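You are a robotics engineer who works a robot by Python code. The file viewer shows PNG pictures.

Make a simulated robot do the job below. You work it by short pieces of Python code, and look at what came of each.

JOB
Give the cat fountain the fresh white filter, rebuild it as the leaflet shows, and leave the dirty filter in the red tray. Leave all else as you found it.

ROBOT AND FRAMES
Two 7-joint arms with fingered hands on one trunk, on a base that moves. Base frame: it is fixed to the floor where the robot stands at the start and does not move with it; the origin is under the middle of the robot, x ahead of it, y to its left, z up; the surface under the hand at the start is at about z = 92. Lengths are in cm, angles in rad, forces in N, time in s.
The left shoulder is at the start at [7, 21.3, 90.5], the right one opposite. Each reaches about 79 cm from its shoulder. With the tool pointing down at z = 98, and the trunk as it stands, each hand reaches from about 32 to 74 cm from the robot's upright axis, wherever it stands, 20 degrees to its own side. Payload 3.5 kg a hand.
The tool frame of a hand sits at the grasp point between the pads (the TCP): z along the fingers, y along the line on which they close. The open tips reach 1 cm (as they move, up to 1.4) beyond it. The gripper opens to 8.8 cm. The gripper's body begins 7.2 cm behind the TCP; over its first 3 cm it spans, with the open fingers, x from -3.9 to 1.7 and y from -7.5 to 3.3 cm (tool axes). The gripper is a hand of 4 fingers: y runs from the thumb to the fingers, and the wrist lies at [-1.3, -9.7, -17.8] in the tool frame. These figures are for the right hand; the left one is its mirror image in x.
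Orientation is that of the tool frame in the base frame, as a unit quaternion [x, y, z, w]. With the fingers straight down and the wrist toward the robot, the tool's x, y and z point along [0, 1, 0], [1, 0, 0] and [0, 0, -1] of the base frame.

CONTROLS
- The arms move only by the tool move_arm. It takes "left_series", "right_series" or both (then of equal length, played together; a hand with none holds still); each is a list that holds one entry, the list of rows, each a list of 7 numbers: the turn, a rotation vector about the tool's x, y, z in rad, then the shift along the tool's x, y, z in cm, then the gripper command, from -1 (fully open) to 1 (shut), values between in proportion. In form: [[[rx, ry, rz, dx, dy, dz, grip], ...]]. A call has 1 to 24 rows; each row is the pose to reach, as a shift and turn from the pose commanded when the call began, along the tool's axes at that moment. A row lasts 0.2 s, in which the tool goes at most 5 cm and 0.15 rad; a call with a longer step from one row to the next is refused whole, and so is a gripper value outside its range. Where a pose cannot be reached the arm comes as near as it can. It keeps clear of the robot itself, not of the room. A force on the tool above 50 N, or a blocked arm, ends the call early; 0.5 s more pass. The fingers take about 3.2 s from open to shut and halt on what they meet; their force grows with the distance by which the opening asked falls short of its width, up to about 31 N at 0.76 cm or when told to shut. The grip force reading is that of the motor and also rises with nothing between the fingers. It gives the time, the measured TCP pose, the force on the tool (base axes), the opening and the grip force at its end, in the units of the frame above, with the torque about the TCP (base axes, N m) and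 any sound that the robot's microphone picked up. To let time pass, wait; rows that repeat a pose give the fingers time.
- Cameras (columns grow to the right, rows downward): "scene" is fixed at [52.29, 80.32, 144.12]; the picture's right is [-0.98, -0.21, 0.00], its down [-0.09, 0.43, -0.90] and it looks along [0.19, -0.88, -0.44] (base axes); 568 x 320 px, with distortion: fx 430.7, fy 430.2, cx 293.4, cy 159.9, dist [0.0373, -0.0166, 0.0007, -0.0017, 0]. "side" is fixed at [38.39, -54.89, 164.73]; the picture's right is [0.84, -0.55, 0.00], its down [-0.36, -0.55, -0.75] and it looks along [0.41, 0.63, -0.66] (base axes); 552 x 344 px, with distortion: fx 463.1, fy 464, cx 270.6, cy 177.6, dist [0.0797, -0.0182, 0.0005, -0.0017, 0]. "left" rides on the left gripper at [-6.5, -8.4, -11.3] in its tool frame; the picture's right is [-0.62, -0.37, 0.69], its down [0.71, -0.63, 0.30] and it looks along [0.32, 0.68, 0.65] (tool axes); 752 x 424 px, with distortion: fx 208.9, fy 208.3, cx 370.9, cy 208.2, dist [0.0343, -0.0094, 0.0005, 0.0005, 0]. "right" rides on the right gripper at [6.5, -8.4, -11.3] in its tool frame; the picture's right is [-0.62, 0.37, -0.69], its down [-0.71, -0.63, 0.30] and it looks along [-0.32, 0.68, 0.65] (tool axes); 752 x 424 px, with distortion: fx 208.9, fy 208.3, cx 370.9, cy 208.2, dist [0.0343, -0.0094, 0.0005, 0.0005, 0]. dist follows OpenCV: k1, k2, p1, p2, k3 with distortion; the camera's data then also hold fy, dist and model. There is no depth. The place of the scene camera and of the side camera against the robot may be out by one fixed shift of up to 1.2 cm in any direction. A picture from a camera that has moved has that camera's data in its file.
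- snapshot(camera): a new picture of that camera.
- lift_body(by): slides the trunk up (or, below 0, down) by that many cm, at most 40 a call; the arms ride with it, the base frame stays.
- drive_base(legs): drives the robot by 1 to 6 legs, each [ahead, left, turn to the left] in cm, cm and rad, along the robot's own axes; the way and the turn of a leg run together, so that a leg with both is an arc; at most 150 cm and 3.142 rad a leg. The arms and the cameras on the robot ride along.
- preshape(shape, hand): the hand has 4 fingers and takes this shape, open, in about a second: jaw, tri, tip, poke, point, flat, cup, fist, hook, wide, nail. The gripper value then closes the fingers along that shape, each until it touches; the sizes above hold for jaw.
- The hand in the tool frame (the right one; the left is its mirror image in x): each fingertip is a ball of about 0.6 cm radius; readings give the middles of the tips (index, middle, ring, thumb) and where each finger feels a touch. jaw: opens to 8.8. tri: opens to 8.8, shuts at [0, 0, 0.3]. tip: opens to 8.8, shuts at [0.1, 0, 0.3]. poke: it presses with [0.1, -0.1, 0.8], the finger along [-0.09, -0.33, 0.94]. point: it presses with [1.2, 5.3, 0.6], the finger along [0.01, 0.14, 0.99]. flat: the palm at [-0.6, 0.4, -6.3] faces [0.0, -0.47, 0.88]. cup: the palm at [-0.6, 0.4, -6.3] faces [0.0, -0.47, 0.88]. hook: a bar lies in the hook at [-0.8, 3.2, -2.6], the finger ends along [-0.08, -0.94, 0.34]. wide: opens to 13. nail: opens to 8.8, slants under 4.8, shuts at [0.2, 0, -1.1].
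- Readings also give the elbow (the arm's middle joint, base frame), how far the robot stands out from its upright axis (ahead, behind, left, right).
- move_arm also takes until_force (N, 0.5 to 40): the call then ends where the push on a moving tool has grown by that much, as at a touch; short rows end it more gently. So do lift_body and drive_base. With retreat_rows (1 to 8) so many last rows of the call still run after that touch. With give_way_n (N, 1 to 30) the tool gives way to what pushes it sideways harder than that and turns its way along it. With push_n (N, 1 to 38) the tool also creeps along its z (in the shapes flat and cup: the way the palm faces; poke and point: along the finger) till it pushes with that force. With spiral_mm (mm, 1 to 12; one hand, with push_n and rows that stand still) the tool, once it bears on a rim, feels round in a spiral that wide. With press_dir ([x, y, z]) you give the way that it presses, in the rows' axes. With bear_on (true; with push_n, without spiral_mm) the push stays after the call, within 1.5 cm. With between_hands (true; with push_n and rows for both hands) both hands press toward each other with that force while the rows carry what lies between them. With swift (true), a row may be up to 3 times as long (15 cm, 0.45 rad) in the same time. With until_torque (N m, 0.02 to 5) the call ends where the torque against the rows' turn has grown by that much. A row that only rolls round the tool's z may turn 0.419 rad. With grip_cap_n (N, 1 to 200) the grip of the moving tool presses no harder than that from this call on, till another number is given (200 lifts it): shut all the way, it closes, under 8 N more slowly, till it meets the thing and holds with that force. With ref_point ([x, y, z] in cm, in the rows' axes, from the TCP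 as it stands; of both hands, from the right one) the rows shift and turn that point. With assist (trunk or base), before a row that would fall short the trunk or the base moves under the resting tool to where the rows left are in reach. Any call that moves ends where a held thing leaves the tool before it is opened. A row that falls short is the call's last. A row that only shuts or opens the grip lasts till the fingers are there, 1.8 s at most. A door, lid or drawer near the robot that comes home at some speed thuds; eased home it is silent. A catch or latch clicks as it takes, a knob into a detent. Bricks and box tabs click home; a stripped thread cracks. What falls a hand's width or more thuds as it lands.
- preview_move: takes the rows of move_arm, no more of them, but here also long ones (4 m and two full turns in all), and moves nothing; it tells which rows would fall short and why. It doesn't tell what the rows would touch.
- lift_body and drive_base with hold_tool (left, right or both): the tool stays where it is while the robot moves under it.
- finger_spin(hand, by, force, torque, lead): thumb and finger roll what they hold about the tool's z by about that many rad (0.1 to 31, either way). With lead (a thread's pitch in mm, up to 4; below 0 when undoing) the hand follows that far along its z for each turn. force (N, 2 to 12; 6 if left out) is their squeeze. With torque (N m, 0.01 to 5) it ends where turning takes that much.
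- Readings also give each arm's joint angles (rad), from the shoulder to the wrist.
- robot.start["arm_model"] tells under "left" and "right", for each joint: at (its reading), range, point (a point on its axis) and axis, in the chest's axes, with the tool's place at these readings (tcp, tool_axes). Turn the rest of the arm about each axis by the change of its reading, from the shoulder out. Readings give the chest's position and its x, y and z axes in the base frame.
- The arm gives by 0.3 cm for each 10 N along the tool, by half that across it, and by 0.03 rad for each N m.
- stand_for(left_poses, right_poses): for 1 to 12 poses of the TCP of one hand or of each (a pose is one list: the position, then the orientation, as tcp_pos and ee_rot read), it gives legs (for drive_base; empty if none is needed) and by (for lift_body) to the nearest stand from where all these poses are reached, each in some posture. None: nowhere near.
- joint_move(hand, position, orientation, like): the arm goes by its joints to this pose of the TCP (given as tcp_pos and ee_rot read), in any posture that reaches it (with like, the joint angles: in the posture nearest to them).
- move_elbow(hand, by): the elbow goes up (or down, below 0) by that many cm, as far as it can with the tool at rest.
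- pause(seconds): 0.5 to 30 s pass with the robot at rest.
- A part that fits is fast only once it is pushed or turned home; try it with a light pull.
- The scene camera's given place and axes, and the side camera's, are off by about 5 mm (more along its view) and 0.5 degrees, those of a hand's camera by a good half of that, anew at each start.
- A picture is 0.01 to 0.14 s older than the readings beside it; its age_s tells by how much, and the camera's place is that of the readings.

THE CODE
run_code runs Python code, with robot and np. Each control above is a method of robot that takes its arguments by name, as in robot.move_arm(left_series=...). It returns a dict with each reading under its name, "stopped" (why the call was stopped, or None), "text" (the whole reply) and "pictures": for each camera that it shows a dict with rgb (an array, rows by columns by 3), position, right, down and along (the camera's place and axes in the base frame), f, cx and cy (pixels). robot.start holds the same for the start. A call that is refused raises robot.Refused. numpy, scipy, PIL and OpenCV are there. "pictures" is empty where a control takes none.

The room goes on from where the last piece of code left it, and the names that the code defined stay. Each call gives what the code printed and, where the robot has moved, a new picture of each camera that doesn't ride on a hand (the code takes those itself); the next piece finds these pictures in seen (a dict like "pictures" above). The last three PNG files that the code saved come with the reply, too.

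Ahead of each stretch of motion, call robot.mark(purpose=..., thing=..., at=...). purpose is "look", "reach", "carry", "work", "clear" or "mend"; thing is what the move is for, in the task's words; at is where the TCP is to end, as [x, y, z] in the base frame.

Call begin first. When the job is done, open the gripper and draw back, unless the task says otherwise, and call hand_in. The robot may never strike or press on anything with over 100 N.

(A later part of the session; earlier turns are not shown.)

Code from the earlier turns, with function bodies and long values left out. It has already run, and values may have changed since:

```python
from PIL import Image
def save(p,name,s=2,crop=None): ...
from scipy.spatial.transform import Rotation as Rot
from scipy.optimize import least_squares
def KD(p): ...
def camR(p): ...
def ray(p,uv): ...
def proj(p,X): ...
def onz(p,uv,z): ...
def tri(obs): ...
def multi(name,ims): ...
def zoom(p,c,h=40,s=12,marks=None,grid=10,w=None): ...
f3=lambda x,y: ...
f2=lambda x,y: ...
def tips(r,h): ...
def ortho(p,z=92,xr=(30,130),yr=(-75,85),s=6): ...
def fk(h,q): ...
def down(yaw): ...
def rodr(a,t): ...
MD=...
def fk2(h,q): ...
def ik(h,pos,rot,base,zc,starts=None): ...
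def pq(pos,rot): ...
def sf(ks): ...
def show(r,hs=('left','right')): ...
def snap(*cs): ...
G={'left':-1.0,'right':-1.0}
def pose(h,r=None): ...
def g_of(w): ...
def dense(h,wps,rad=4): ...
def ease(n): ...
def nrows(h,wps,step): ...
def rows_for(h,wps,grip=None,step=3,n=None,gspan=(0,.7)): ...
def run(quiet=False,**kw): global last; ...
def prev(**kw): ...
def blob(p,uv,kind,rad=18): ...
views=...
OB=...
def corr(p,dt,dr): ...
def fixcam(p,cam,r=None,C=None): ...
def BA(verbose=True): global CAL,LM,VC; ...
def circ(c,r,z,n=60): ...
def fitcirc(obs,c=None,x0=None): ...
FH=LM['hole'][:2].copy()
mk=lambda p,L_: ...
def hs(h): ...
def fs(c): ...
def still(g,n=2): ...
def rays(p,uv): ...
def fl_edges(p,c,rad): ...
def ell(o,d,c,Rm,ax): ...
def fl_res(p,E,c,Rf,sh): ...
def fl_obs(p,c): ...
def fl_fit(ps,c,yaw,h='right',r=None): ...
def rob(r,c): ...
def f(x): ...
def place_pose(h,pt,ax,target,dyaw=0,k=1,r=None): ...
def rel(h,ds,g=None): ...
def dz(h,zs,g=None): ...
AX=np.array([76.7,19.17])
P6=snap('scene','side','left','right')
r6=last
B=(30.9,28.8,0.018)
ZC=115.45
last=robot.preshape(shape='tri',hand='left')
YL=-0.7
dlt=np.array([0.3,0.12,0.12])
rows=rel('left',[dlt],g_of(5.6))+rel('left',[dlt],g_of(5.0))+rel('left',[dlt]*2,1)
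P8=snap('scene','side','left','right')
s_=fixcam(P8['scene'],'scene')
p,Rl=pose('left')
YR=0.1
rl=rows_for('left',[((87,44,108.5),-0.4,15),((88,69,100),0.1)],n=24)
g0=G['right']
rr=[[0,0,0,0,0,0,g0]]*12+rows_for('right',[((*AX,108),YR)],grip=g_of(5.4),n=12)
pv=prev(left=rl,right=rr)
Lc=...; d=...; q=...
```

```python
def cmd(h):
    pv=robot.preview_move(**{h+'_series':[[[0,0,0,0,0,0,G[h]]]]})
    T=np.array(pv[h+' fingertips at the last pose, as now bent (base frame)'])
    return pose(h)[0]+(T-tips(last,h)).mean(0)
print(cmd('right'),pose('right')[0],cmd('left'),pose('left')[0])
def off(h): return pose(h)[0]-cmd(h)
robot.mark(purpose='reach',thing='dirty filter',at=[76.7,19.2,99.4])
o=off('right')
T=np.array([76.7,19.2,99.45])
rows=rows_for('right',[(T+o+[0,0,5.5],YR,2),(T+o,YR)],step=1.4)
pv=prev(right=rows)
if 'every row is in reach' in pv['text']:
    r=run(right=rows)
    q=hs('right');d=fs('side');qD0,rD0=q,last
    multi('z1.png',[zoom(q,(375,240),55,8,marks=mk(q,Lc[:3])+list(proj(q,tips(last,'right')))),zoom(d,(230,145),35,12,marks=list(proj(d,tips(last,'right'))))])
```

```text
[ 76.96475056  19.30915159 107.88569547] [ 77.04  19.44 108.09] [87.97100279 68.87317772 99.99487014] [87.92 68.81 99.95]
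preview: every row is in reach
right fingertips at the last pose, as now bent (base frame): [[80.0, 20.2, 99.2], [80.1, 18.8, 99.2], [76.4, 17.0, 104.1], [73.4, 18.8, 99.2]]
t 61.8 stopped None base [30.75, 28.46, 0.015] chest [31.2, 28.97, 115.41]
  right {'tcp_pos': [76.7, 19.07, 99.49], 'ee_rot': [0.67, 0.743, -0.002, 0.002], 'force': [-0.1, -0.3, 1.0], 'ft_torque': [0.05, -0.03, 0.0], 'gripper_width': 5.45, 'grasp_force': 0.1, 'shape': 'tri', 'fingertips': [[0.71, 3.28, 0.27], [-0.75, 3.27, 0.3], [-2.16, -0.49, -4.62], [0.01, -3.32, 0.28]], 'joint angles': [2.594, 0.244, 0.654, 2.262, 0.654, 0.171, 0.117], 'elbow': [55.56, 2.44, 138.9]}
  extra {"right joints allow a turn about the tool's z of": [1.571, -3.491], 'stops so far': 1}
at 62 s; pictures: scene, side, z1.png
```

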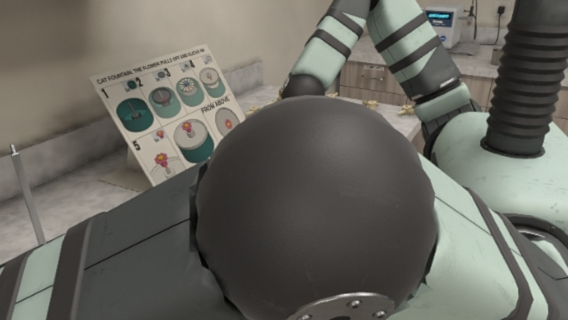

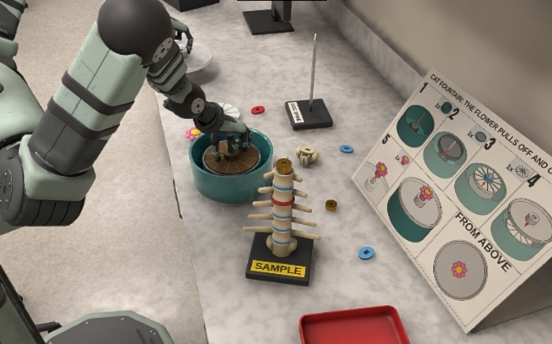

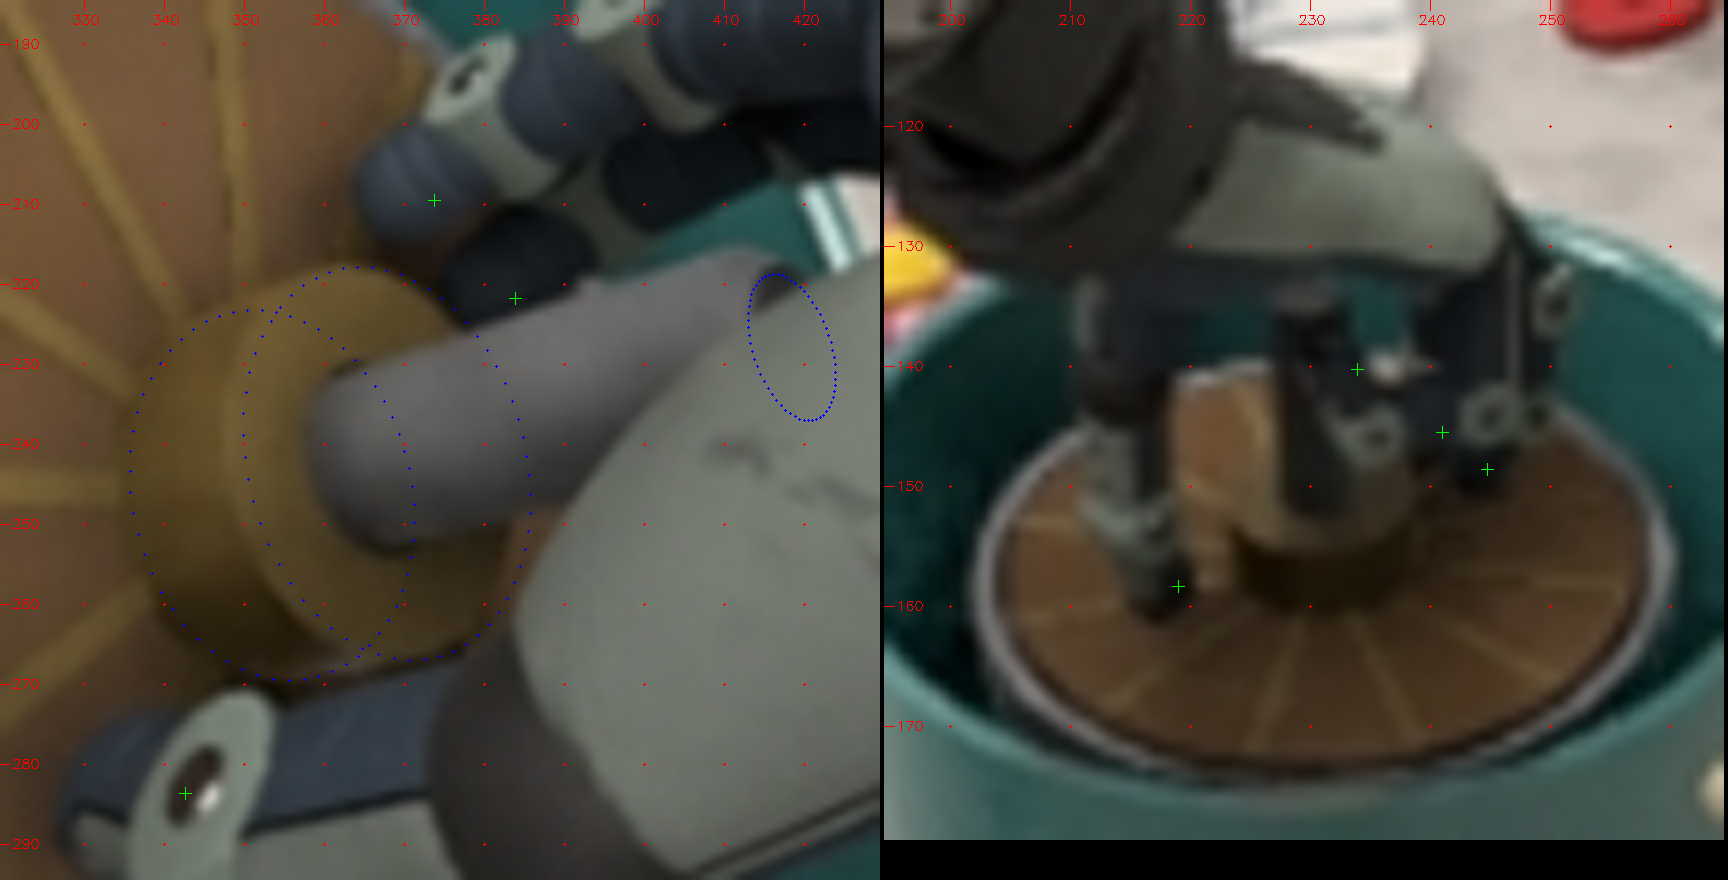

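```python
dlt=np.array([0,0.1,-0.12])
r=run(right=rel('right',[dlt],g_of(4.8))+rel('right',[dlt]*2,1),grip_cap_n=12)
q=hs('right');d=fs('side');qD,rD=q,last
multi('z1.png',[zoom(q,(375,240),55,8,marks=mk(q,Lc[:3])+list(proj(q,tips(last,'right')))),zoom(d,(230,145),35,12,marks=list(proj(d,tips(last,'right'))))])
print('tray corners',tri([(VC['S'],f3(955,470)),(VC['D'],f3(900,948)),(VC['R1'],f2(805,752))]),tri([(VC['S'],f3(1046,408)),(VC['R0'],f2(792,690))]),tri([(VC['S'],f3(912,373)),(VC['R0'],f2(856,598)),(VC['R1'],f2(928,750))]),tri([(VC['D'],f3(1180,915)),(fixcam(P6['right'],'right',r6),f2(808,730))]))
```

```text
t 64.1 stopped None base [30.75, 28.46, 0.015] chest [31.2, 28.97, 115.41]
  right {'tcp_pos': [76.76, 19.26, 99.29], 'ee_rot': [0.669, 0.743, -0.003, 0.002], 'force': [0.3, -0.1, 0.0], 'mean force': [0.39, -0.21, 0.01], 'ft_torque': [-0.02, 0.0, -0.01], 'gripper_width': 2.83, 'grasp_force': 9.8, 'shape': 'tri', 'fingertips': [[0.74, 1.78, 0.32], [-0.76, 2.09, 0.31], [-2.13, -0.64, -5.13], [0.02, -2.11, 0.24]], 'touch': [[0.63, 1.55, 0.31], [-0.74, 1.72, 0.28], None, [0.06, -1.66, 0.21]], 'joint angles': [2.587, 0.239, 0.654, 2.257, 0.654, 0.173, 0.119], 'elbow': [55.68, 2.71, 139.26]}
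  extra {"right joints allow a turn about the tool's z of": [1.571, -3.491], 'stops so far': 1}
tray corners (array([ 66.87, -20.63,  94.4 ]), [array([-1.7,  1.6]), array([-1.4,  0.2]), array([2.7, 2.5])]) (array([ 59.91, -35.05,  95.46]), [array([-0.1, -0. ]), array([-0.1,  0.1])]) (array([ 74.4 , -43.09,  94.58]), [array([0.3, 0.4]), array([ 0.2, -0.2]), array([ 0.4, -0.2])]) (array([ 81.44, -27.94,  94.85]), [array([-0.9,  0.5]), array([ 0.6, -0.8])])
at 64 s; pictures: scene, side, z1.png
```

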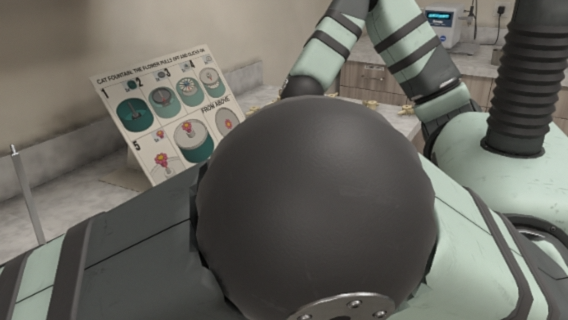

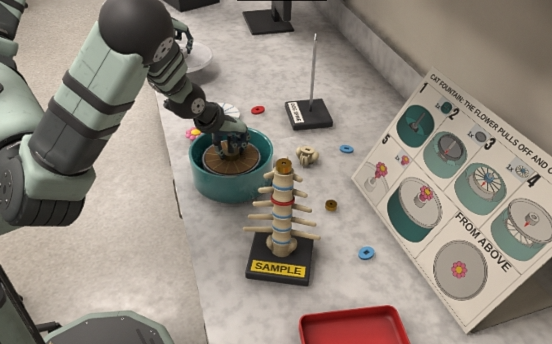

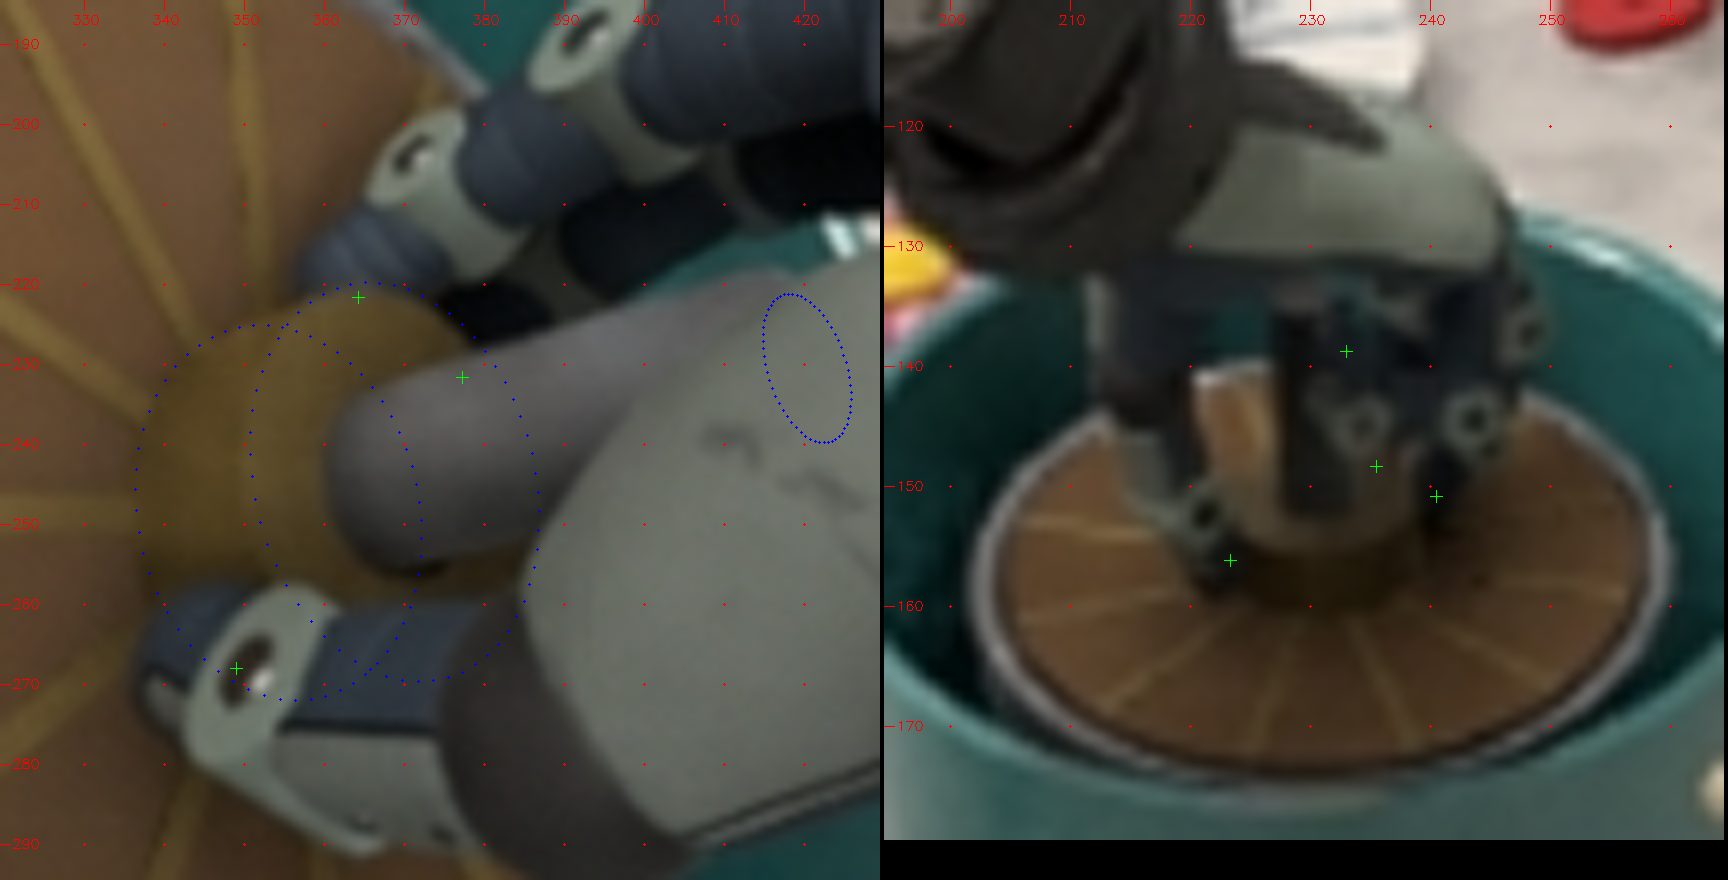

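```python
TR=np.array([70.65,-31.7])
robot.mark(purpose='carry',thing='dirty filter (to the red tray)',at=[70.7,-31.7,94.7])
r=run(right=dz('right',np.r_[0.3,np.arange(0.8,8.4,0.5)]),until_force=8)
P10=snap('side','right');r10=last
q=fixcam(P10['right'],'right',last);d=fixcam(P10['side'],'side')
multi('z1.png',[zoom(q,(350,245),100,4),zoom(d,(230,140),50,8)])
p,_=pose('right')
for xm,y1,y2 in ((80,-0.15,-0.5),(83,-0.2,-0.6),(78,-0.3,-0.7),(85,-0.1,-0.4)):
    prev(right=rows_for('right',[((xm,8,123),y1,6),((xm-3,-22,123),y2,6),((*TR,108),-0.7)],n=22))
```

```text
t 67.8 stopped None base [30.75, 28.46, 0.015] chest [31.17, 28.96, 115.36]
  right {'tcp_pos': [76.69, 19.0, 107.85], 'ee_rot': [0.671, 0.742, -0.002, 0.002], 'force': [0.3, 0.1, -0.5], 'ft_torque': [0.01, -0.02, 0.02], 'gripper_width': 2.78, 'grasp_force': 12.4, 'shape': 'tri', 'fingertips': [[0.74, 1.78, 0.32], [-0.86, 1.99, 0.27], [-2.09, -0.41, -5.46], [0.02, -2.11, 0.24]], 'touch': [[0.62, 1.51, 0.29], [-0.63, 1.78, 0.31], None, [0.01, -1.71, 0.2]], 'joint angles': [2.794, 0.314, 0.716, 2.192, 0.703, -0.112, 0.047], 'elbow': [50.17, 0.57, 141.68]}
  extra {"right joints allow a turn about the tool's z of": [1.396, -3.665], 'stops so far': 1}
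preview: right hand would fall short: row 16, 17, 18, 19, 20, 21, 22 (row 16: joint 1, 5 at its end (1 is at the shoulder); short by 3.4 cm and 0.035 rad; another posture of the arm reaches the last pose; with assist the robot looks for a place from which the rows are in reach)
right fingertips at the last pose, as now bent (base frame): [[72.6, -32.1, 107.3], [71.8, -33.4, 107.3], [69.1, -32.9, 113.1], [69.1, -30.1, 107.4]]
preview: right hand would fall short: row 18, 19, 20, 21, 22 (row 18: joint 1, 5 at its end (1 is at the shoulder); short by 1.3 cm and 0.0 rad; another posture of the arm reaches the last pose; with assist the robot looks for a place from which the rows are in reach)
right fingertips at the last pose, as now bent (base frame): [[72.6, -32.1, 107.3], [71.8, -33.4, 107.3], [69.1, -32.9, 113.1], [69.1, -30.1, 107.4]]
preview: right hand would fall short: row 11, 12, 13, 14, 15, 16, 17, 18, 19, 20, 21, 22 (row 11: joint 1, 5 at its end (1 is at the shoulder); short by 0.8 cm and 0.017 rad; another posture of the arm reaches the last pose; with assist the robot looks for a place from which the rows are in reach)
right fingertips at the last pose, as now bent (base frame): [[72.6, -32.1, 107.3], [71.8, -33.4, 107.3], [69.1, -32.9, 113.1], [69.1, -30.1, 107.4]]
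preview: right hand would fall short: row 19, 20, 21, 22 (row 19: joint 1, 5 at its end (1 is at the shoulder); short by 3.0 cm and 0.035 rad; another posture of the arm reaches the last pose; with assist the robot looks for a place from which the rows are in reach)
right fingertips at the last pose, as now bent (base frame): [[72.6, -32.1, 107.3], [71.8, -33.4, 107.3], [69.1, -32.9, 113.1], [69.1, -30.1, 107.4]]
at 68 s; pictures: scene, side, z1.png
```

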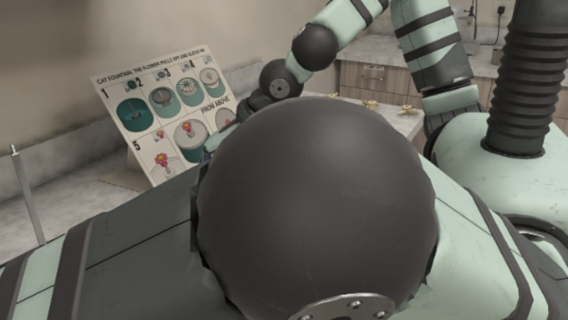

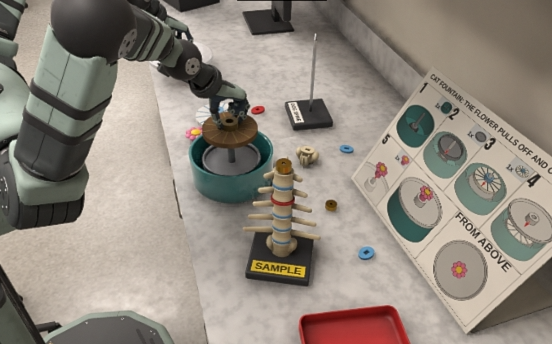

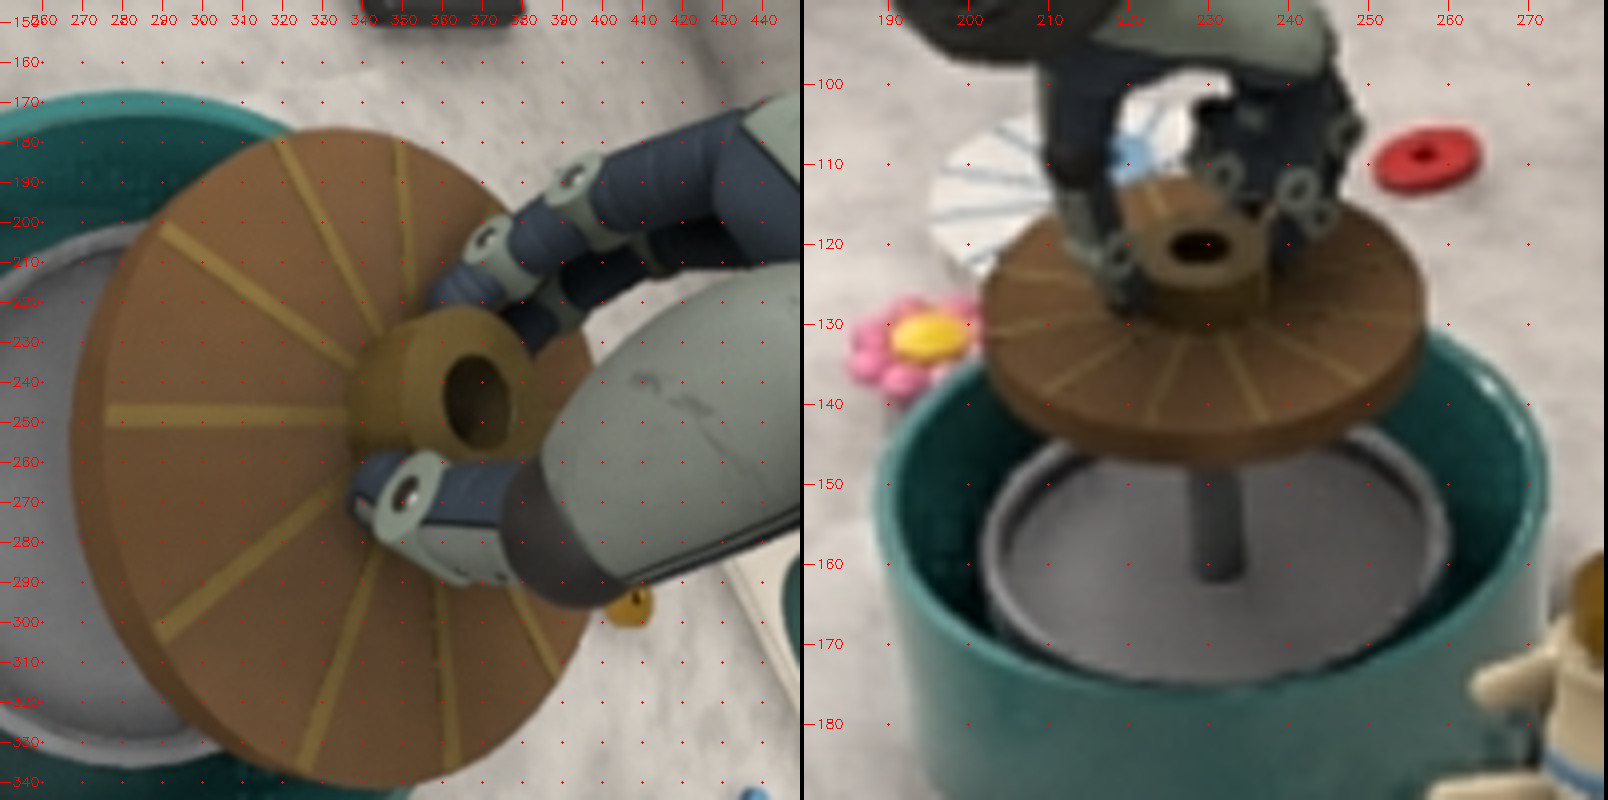

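```python
def pv1(**kw):
    r=robot.preview_move(**{h+'_series':[v] for h,v in kw.items()});return r['text'].split('\n')[0][:170]
for xm,y1,y2,y3 in ((80,0,-0.15,-0.3),(83,0,-0.15,-0.3),(80,0.1,0.0,-0.1),(83,0.1,0,-0.1),(85,0,-0.2,-0.4),(78,0.1,0.1,0)):
    print(xm,y1,y2,y3,pv1(right=rows_for('right',[((xm,8,122.5),y1,6),((xm-3,-22,122.5),y2,6),((*TR,108),y3,6),((*TR,98),y3)],n=24)))
```

```text
80 0 -0.15 -0.3 right hand would fall short: row 16, 17, 18, 19, 20, 21, 22, 23, 24 (row 16: joint 1, 5 at its end (1 is at the shoulder); short by 2.3 cm and 0.017 rad; another posture 
83 0 -0.15 -0.3 right hand would fall short: row 18, 19, 20, 21, 22, 23, 24 (row 18: joint 1, 5 at its end (1 is at the shoulder); short by 2.4 cm and 0.017 rad; another posture of the a
80 0.1 0.0 -0.1 right hand would fall short: row 17, 18, 19, 20, 21, 22, 23, 24 (row 17: joint 1, 5 at its end (1 is at the shoulder); short by 3.4 cm and 0.017 rad; another posture of t
83 0.1 0 -0.1 right hand would fall short: row 18, 19, 20, 21, 22, 23, 24 (row 18: joint 1, 5 at its end (1 is at the shoulder); short by 0.9 cm and 0.0 rad; another posture of the arm
85 0 -0.2 -0.4 right hand would fall short: row 19, 20, 21, 22, 23, 24 (row 19: joint 1, 5 at its end (1 is at the shoulder); short by 3.7 cm and 0.035 rad; another posture of the arm r
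78 0.1 0.1 0 right hand would fall short: row 12, 13, 14, 15, 16, 17, 18, 19, 20, 21, 22, 23, 24 (row 12: joint 1, 5 at its end (1 is at the shoulder); short by 0.6 cm and 0.0 rad; an
at 68 s; pictures: scene, side
```

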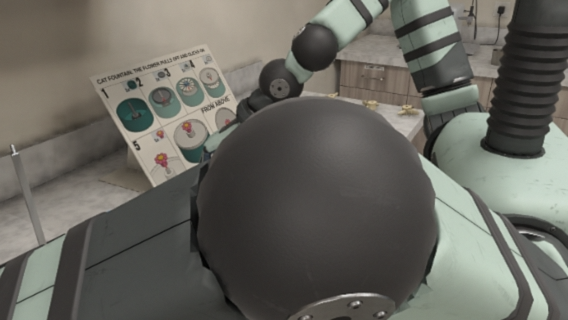

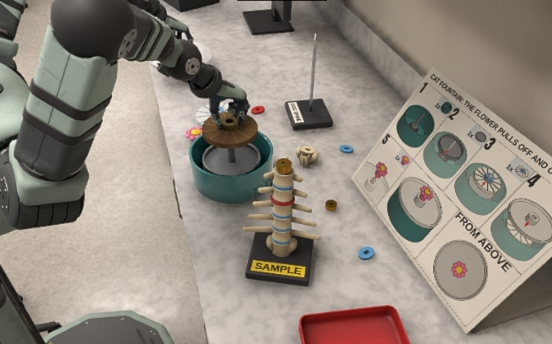

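```python
SP=LM['spine'][:2]
def clear_spine(rows,h='right',filt=True):
    p0,R0_=pose(h);sg=1 if h=='right' else -1
    balls=[((6.5*sg,-8.4,-11.3),3),((-1.3*sg,-9.7,-17.8),6),((-1.3*sg,-6.5,-13.3),5.5),((0,-4,-7),3),((-1*sg,1,-6),4),((0,-3,0),1.2),((0,3,0),1.5)]
    if filt: balls+=[((5.4*np.cos(t),5.4*np.sin(t),1.7),.8) for t in np.arange(0,6.28,.4)]
    Bp=np.array([b[0] for b in balls]);Br=np.array([b[1] for b in balls]);best=(99,)
    for i,rw in enumerate(rows):
        X=p0+R0_.apply(rw[3:6])+(R0_*Rot.from_rotvec(rw[:3])).apply(Bp);rr=np.linalg.norm(X[:,:2]-SP,axis=1)
        for rad,zt in ((8,106),(5.5,114.5),(1.5,116.6)):
            dd=np.hypot(np.maximum(rr-rad,0),np.maximum(X[:,2]-zt,0))-Br
            if dd.min()<best[0]: best=(round(float(dd.min()),1),i,int(dd.argmin()))
    return best
for xm,zm,x2,y1,y2,y3 in ((89,114,84,-0.1,-0.3,-0.4),(89,114,82,-0.2,-0.5,-0.6),(89,116,84,-0.1,-0.3,-0.4),(89,114,86,0,-0.2,-0.3)):
    rows=rows_for('right',[((xm+1,3,zm),y1,10),((xm+1,-14,zm),y1-.1,8),((x2-3,-30,zm-2),y2,8),((*TR,101),y3,3),((*TR,98),y3)],n=24)
    print(xm,zm,x2,clear_spine(rows),np.linalg.norm(np.diff(np.array(rows)[:,3:6],axis=0),axis=1).max().round(1),pv1(right=rows))
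```

```text
89 114 84 (6.0, 11, 19) 3.3 every row is in reach
89 114 82 (4.9, 23, 0) 3.4 every row is in reach
89 116 84 (5.9, 10, 19) 3.4 every row is in reach
89 114 86 (5.9, 10, 19) 3.3 every row is in reach
at 68 s; pictures: scene, side
```

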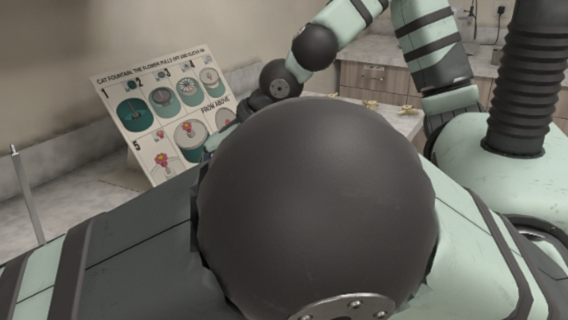

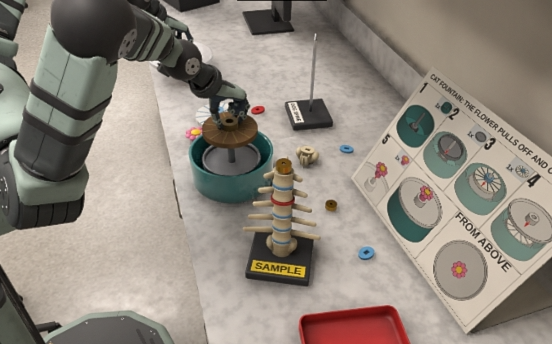

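```python
xm,zm,x2,y1,y2,y3=(89,114,84,-0.1,-0.3,-0.4)
rows=rows_for('right',[((xm+1,3,zm),y1,10),((xm+1,-14,zm),y1-.1,8),((x2-3,-30,zm-2),y2,8),((*TR,101),y3,3),((*TR,98),y3)],n=24)
r=run(right=rows)
P11=snap('side','right');r11=last
q=fixcam(P11['right'],'right',last);save(q,'right.png',2)
Image.fromarray(ortho(q,94.7,(50,90),(-55,-5),16)).save('z1.png')
```

```text
t 74.2 stopped None base [30.75, 28.46, 0.015] chest [31.2, 28.68, 115.48]
  right {'tcp_pos': [70.42, -31.59, 97.53], 'ee_rot': [0.833, 0.554, 0.0, -0.003], 'force': [0.3, 0.9, -0.3], 'ft_torque': [0.01, 0.01, -0.01], 'gripper_width': 2.72, 'grasp_force': 12.2, 'shape': 'tri', 'fingertips': [[0.77, 1.84, 0.34], [-0.63, 1.98, 0.29], [-2.09, -0.41, -5.46], [0.1, -2.17, 0.17]], 'touch': [[0.6, 1.48, 0.3], [-0.68, 1.6, 0.29], None, [0.0, -1.81, 0.22]], 'joint angles': [2.407, 1.778, 1.194, 1.536, 1.361, 0.279, -1.475], 'elbow': [37.21, -22.07, 112.26]}
  extra {"right joints allow a turn about the tool's z of": [0.524, -1.047], 'stops so far': 1}
at 74 s; pictures: scene, side, right.png, z1.png
```

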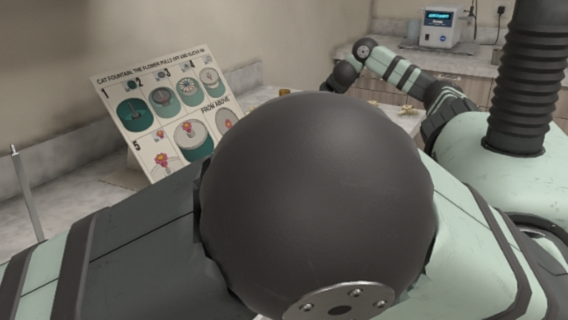

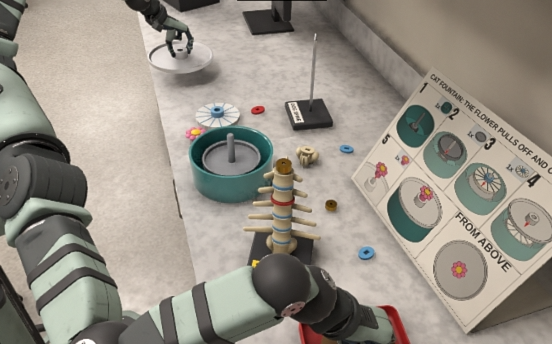

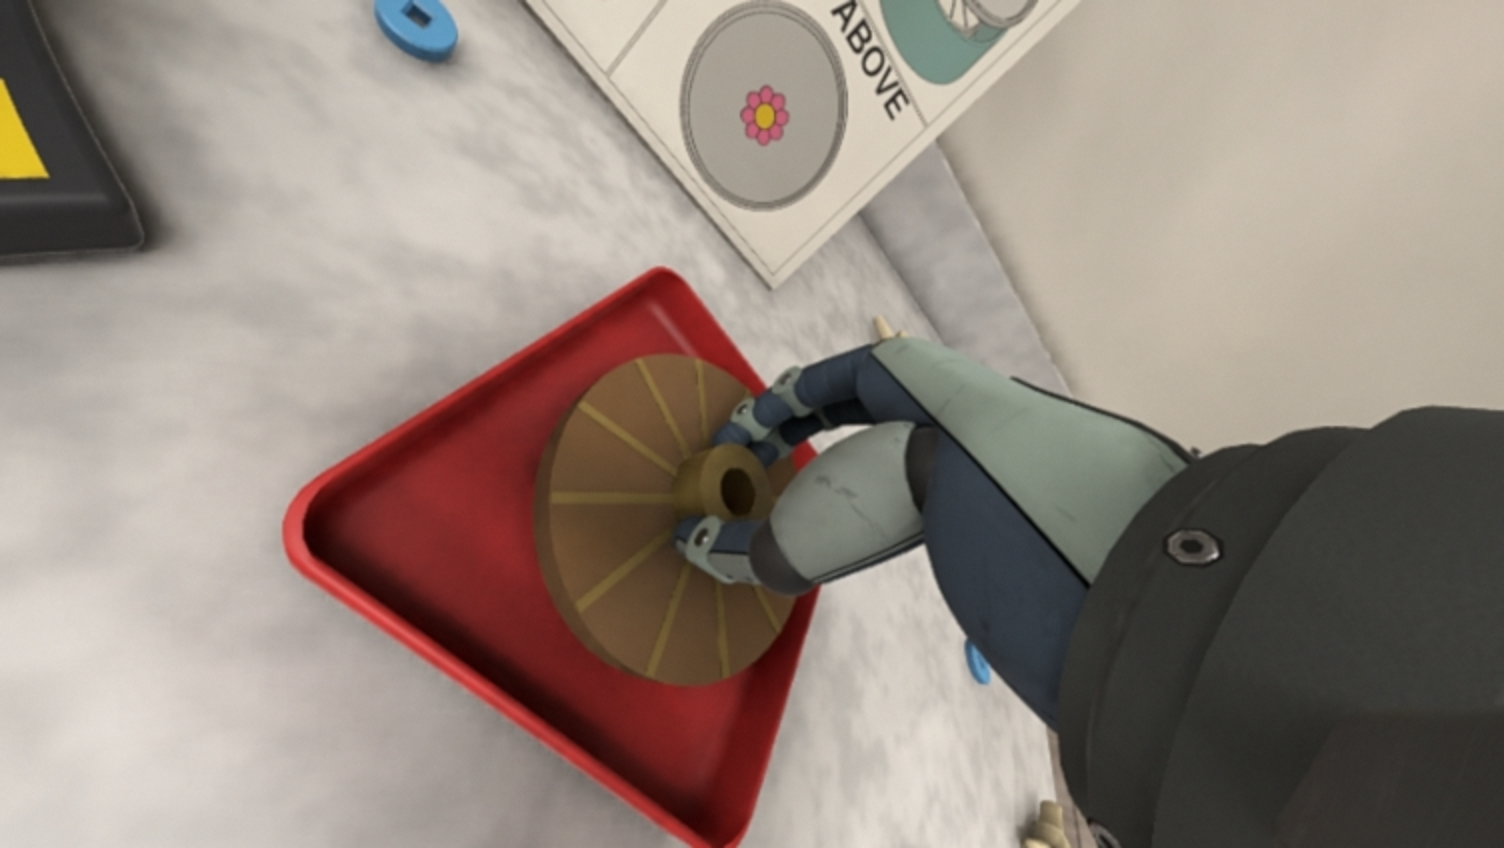

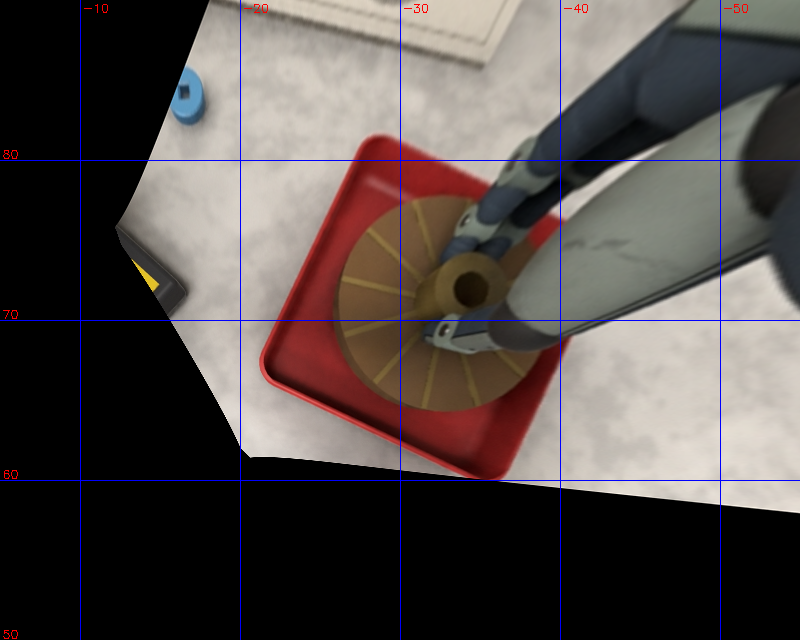

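```python
zs=[0.5,1.0,1.5,2.0,2.3,2.55,2.8,3.05,3.3,3.55]
rows=rel('right',[(0.3*min(1,z/1.5),-0.3*min(1,z/1.5),-z) for z in zs])
print(pv1(right=rows))
r=run(right=rows,until_force=2.5)
```

```text
every row is in reach
t 76.6 stopped stopped in row 9 (right hand): the force on the tool changed by as much as was asked; the commanded pose now lies on the row's line, as far along as the tool got base [30.75, 28.46, 0.015] chest [31.19, 28.7, 115.48]
  right {'tcp_pos': [71.16, -31.77, 94.85], 'ee_rot': [0.833, 0.554, 0.0, -0.002], 'force': [-0.1, -0.1, 0.3], 'ft_torque': [-0.01, -0.05, 0.01], 'gripper_width': 2.72, 'grasp_force': 11.9, 'shape': 'tri', 'fingertips': [[0.79, 1.73, 0.35], [-0.63, 1.98, 0.29], [-2.09, -0.41, -5.46], [-0.08, -2.22, 0.2]], 'touch': [[0.58, 1.4, 0.35], [-0.7, 1.57, 0.28], None, [0.02, -1.76, 0.17]], 'joint angles': [2.377, 1.792, 1.114, 1.532, 1.246, 0.269, -1.494], 'elbow': [37.14, -21.8, 111.63]}
  extra {"right joints allow a turn about the tool's z of": [0.698, -1.047], 'stops so far': 1, 'stopped in row 9 (right hand)': "the force on the tool changed by as much as was asked; the commanded pose now lies on the row's line, as far along as the tool got"}
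at 77 s; pictures: scene, side
```

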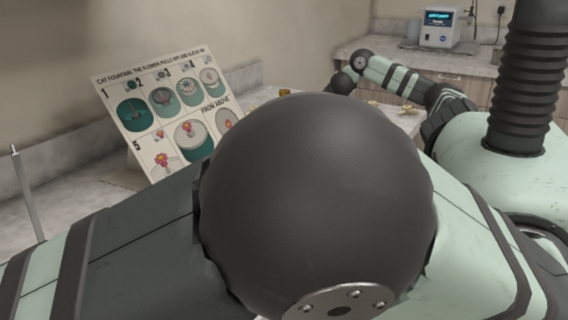

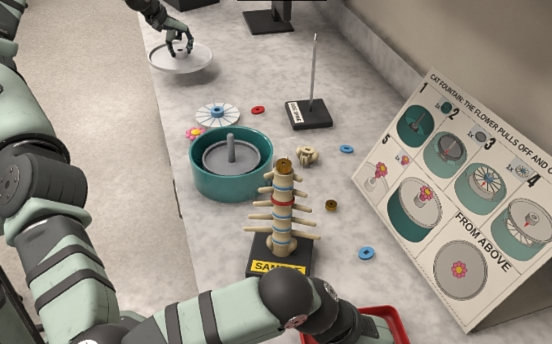

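```python
robot.mark(purpose='clear',thing='dirty filter',at=[73,-31.5,103])
g=g_of(5.4);G['right']=g;p,_=pose('right')
rows=still(g_of(4.0),1)+still(g,1)+rows_for('right',[(p+[0,0,4],-0.4,3),((73.5,-31.5,103),-0.38)],n=5)
t=pv1(right=rows);print(t)
if t.startswith('every'):
    r=run(right=rows)
    q=hs('right');save(q,'right.png',1.5)
    for yf in (0.2,0.3,0.45):
        rows=rows_for('right',[((82,-30,111),-0.3,8),((89,-14,113),-0.2,8),((89,3,113),-0.05,10),((86,36,108),yf,8),((*FH,101),yf)],n=24)
        print(yf,clear_spine(rows,filt=False),np.linalg.norm(np.diff(np.array(rows)[:,3:6],axis=0),axis=1).max().round(1),pv1(right=rows))
        rows=rows_for('right',[((82,-30,111),-0.3,8),((89,-14,113),-0.2,8),((89,3,113),-0.05,10),((86,36,108),yf,8),((*FH,101),yf),((*FH,94.4),yf)],n=24);print(pv1(right=rows))
else: G['right']=1.0
```

```text
every row is in reach
t 79.7 stopped None base [30.75, 28.46, 0.015] chest [31.23, 28.7, 115.48]
  right {'tcp_pos': [73.43, -31.53, 103.05], 'ee_rot': [0.829, 0.559, 0.003, 0.0], 'force': [-0.5, -0.7, -1.1], 'ft_torque': [0.01, 0.0, 0.01], 'gripper_width': 5.25, 'grasp_force': 0.2, 'shape': 'tri', 'fingertips': [[0.84, 3.2, 0.23], [-0.69, 3.3, 0.32], [-2.14, -0.61, -4.68], [0.02, -3.37, 0.32]], 'joint angles': [2.438, 1.604, 1.227, 1.396, 1.431, 0.223, -1.456], 'elbow': [40.75, -21.86, 116.18]}
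  extra {"right joints allow a turn about the tool's z of": [0.175, -0.873], 'stops so far': 1}
0.2 (6.0, 8, 3) 4.0 every row is in reach
every row is in reach
0.3 (6.0, 8, 3) 4.0 every row is in reach
every row is in reach
0.45 (6.0, 8, 3) 4.1 every row is in reach
every row is in reach
at 80 s; pictures: scene, side, right.png
```

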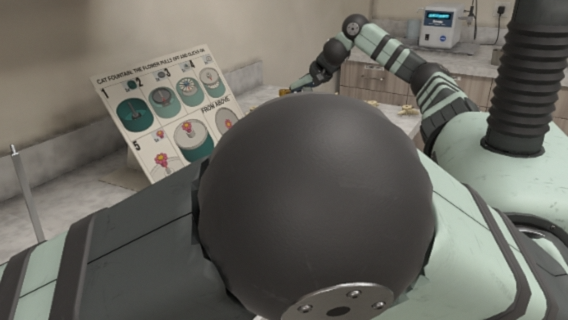

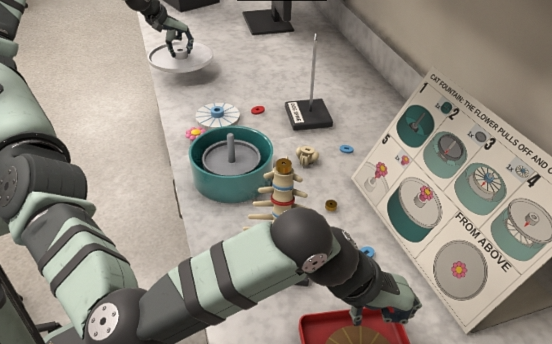

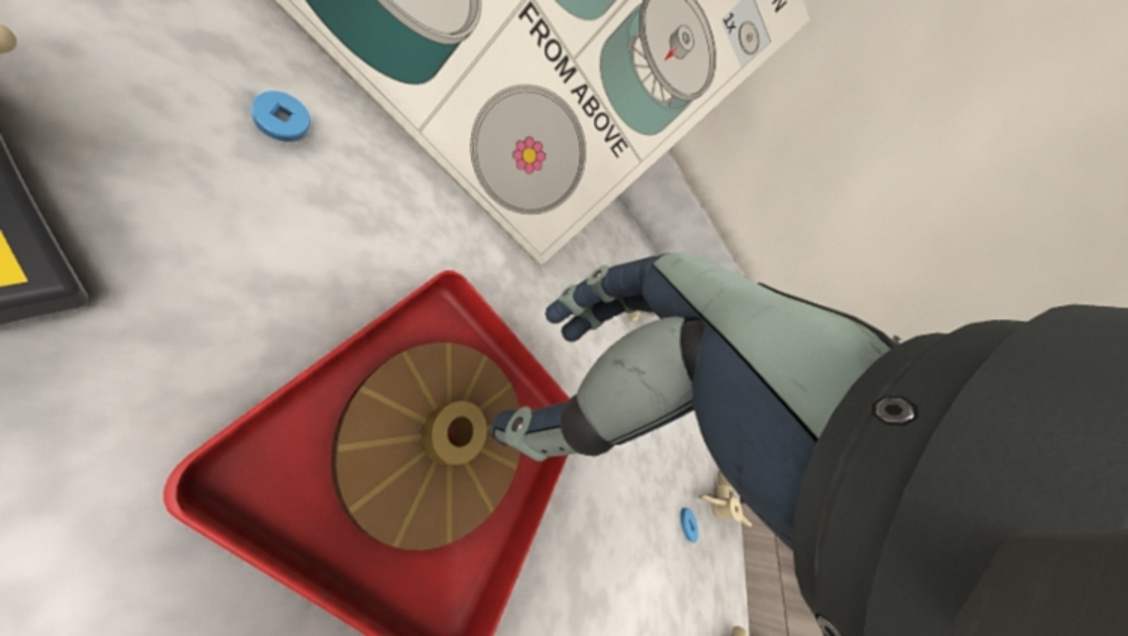

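```python
def ik_fix(h,pos,rot,q0,j=None,val=None):
    Rb=Rot.from_euler('z',B[2]).as_matrix();p=Rb.T@(np.array(pos)-[B[0],B[1],ZC])-[0.3,0,0];Rt=Rb.T@rot.as_matrix();rg=MD[h]['rg']
    def f(q):
        a,b,_,_=fk2(h,q);return np.r_[a-p,20*Rot.from_matrix(Rt.T@b).as_rotvec(),(3*(q[j]-val) if j is not None else 0),0.3*(q-q0)]
    s=least_squares(f,np.clip(q0,rg[:,0]+1e-3,rg[:,1]-1e-3),bounds=(rg[:,0],rg[:,1]));return s.x,fk2(h,s.x)[2]@Rb.T+[B[0],B[1],ZC]
YFR=0.3
rows=rows_for('right',[((82,-30,111),-0.3,8),((89,-14,113),-0.2,8),((89,3,113),-0.05,10),((86,36,108),YFR,8),((*FH,101),YFR)],n=24)
p0,R0_=pose('right');worst={}
for mode in ('min','low'):
    qq=np.array(last['right_joint angles']);out=[]
    for rw in rows:
        qq,pts=ik_fix('right',p0+R0_.apply(rw[3:6]),R0_*Rot.from_rotvec(rw[:3]),qq,*((4,1.45) if mode=='low' else ()))
        X=np.vstack([np.linspace(pts[3],pts[4],8),pts[5]]);rr=np.linalg.norm(X[:,:2]-SP,axis=1)
        out.append(min((np.hypot(np.maximum(rr-rad,0),np.maximum(X[:,2]-zt,0))-6).min() for rad,zt in ((8,106),(5.5,114.5),(1.5,116.6))))
    print(mode,np.round(out,0),pts[3].round(0),qq.round(2));worst[mode]=min(out)
if min(worst.values())>2.5:
    robot.mark(purpose='reach',thing='fresh white filter',at=[85.4,42.6,94.4])
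    r=run(right=rows)
    P12=snap('side','right','left');r12=last
    q=fixcam(P12['right'],'right',last);ql=fixcam(P12['left'],'left',last)
    Lc=[(FH,1.77,94.9),(FH,0.86,94.9),(FH,5.93,93.3)]
    multi('z1.png',[zoom(q,proj(q,(*FH,94))[0],70,6,marks=mk(q,Lc)),zoom(ql,proj(ql,(*FH,96))[0],70,6,marks=mk(ql,Lc))])
```

```text
min [13. 13. 13. 13. 12. 11. 10.  9.  9.  9. 10. 11. 11. 11. 10. 10. 11. 11.
 12. 13. 14. 15. 16. 16.] [ 65.  16. 125.] [ 1.94 -0.19  1.38  1.15  1.18  0.13 -0.48]
low [13. 13. 13. 13. 12. 11. 10.  9.  9.  9. 10. 10. 10.  9.  9.  9.  9.  9.
  9. 10. 11. 12. 13. 14.] [ 66.  16. 119.] [ 1.66 -0.19  1.88  1.02  1.45  0.58 -0.75]
t 85.6 stopped None base [30.75, 28.46, 0.015] chest [31.19, 29.01, 115.58]
  right {'tcp_pos': [85.26, 42.55, 100.74], 'ee_rot': [0.594, 0.805, -0.002, 0.001], 'force': [0.0, -0.3, -0.1], 'ft_torque': [-0.02, 0.01, -0.01], 'gripper_width': 5.25, 'grasp_force': 0.0, 'shape': 'tri', 'fingertips': [[0.84, 3.2, 0.23], [-0.69, 3.3, 0.32], [-2.14, -0.61, -4.68], [0.02, -3.37, 0.32]], 'joint angles': [2.047, -0.195, 1.23, 1.232, 1.065, 0.019, -0.356], 'elbow': [63.85, 16.6, 127.35]}
  extra {"right joints allow a turn about the tool's z of": [0.175, -1.745], 'stops so far': 1}
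Traceback (most recent call last):
  File "code38", line 23, in <module>
    multi('z1.png',[zoom(q,proj(q,(*FH,94))[0],70,6,marks=mk(q,Lc)),zoom(ql,proj(ql,(*FH,96))[0],70,6,marks=mk(ql,Lc))])
                                                                    ~~~~^^^^^^^^^^^^^^^^^^^^^^^^^^^^^^^^^^^^^^^^^^^^^^
  File "code4", line 6, in zoom
    im=cv2.resize(a[y0:y1,x0:x1],None,fx=s,fy=s,interpolation=cv2.INTER_CUBIC)
cv2.error: OpenCV(4.12.0) /io/opencv/modules/imgproc/src/resize.cpp:4208: error: (-215:Assertion failed) !ssize.empty() in function 'resize'
at 86 s; pictures: scene, side
```

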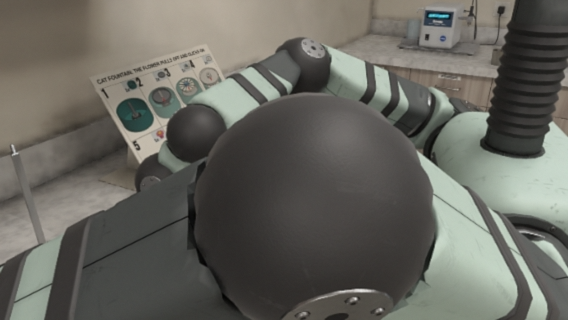

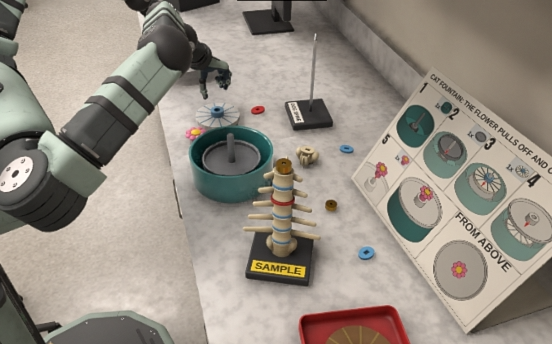

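```python
uv=blob(q,proj(q,(*FH,94.9))[0],'dark');print(uv,proj(q,(*FH,94.9)),onz(q,uv,94.9))
views['R12']=(P12['right'],'right',r12,2);OB['hole']['R12']=uv
OB['red']['R12']=blob(q,proj(q,LM['red'])[0],'red');print(OB['red']['R12'],proj(q,LM['red']))
multi('z1.png',[zoom(q,proj(q,(*FH,94))[0],70,6,marks=mk(q,Lc)),zoom(q,proj(q,(*FH,94.5))[0],30,14,marks=mk(q,Lc))])
print(off('right'))
```

```text
(np.float64(322.12883286782164), np.float64(255.78256247299083)) [[322.12883287 255.78256247]] [85.42471613 42.61467822 94.9       ]
(np.float64(378.30320592225564), np.float64(232.8640506105114)) [[380.21196876 232.34260843]]
[ 0.00796066 -0.10558669  0.04317284]
at 86 s; pictures: scene, side, z1.png
```

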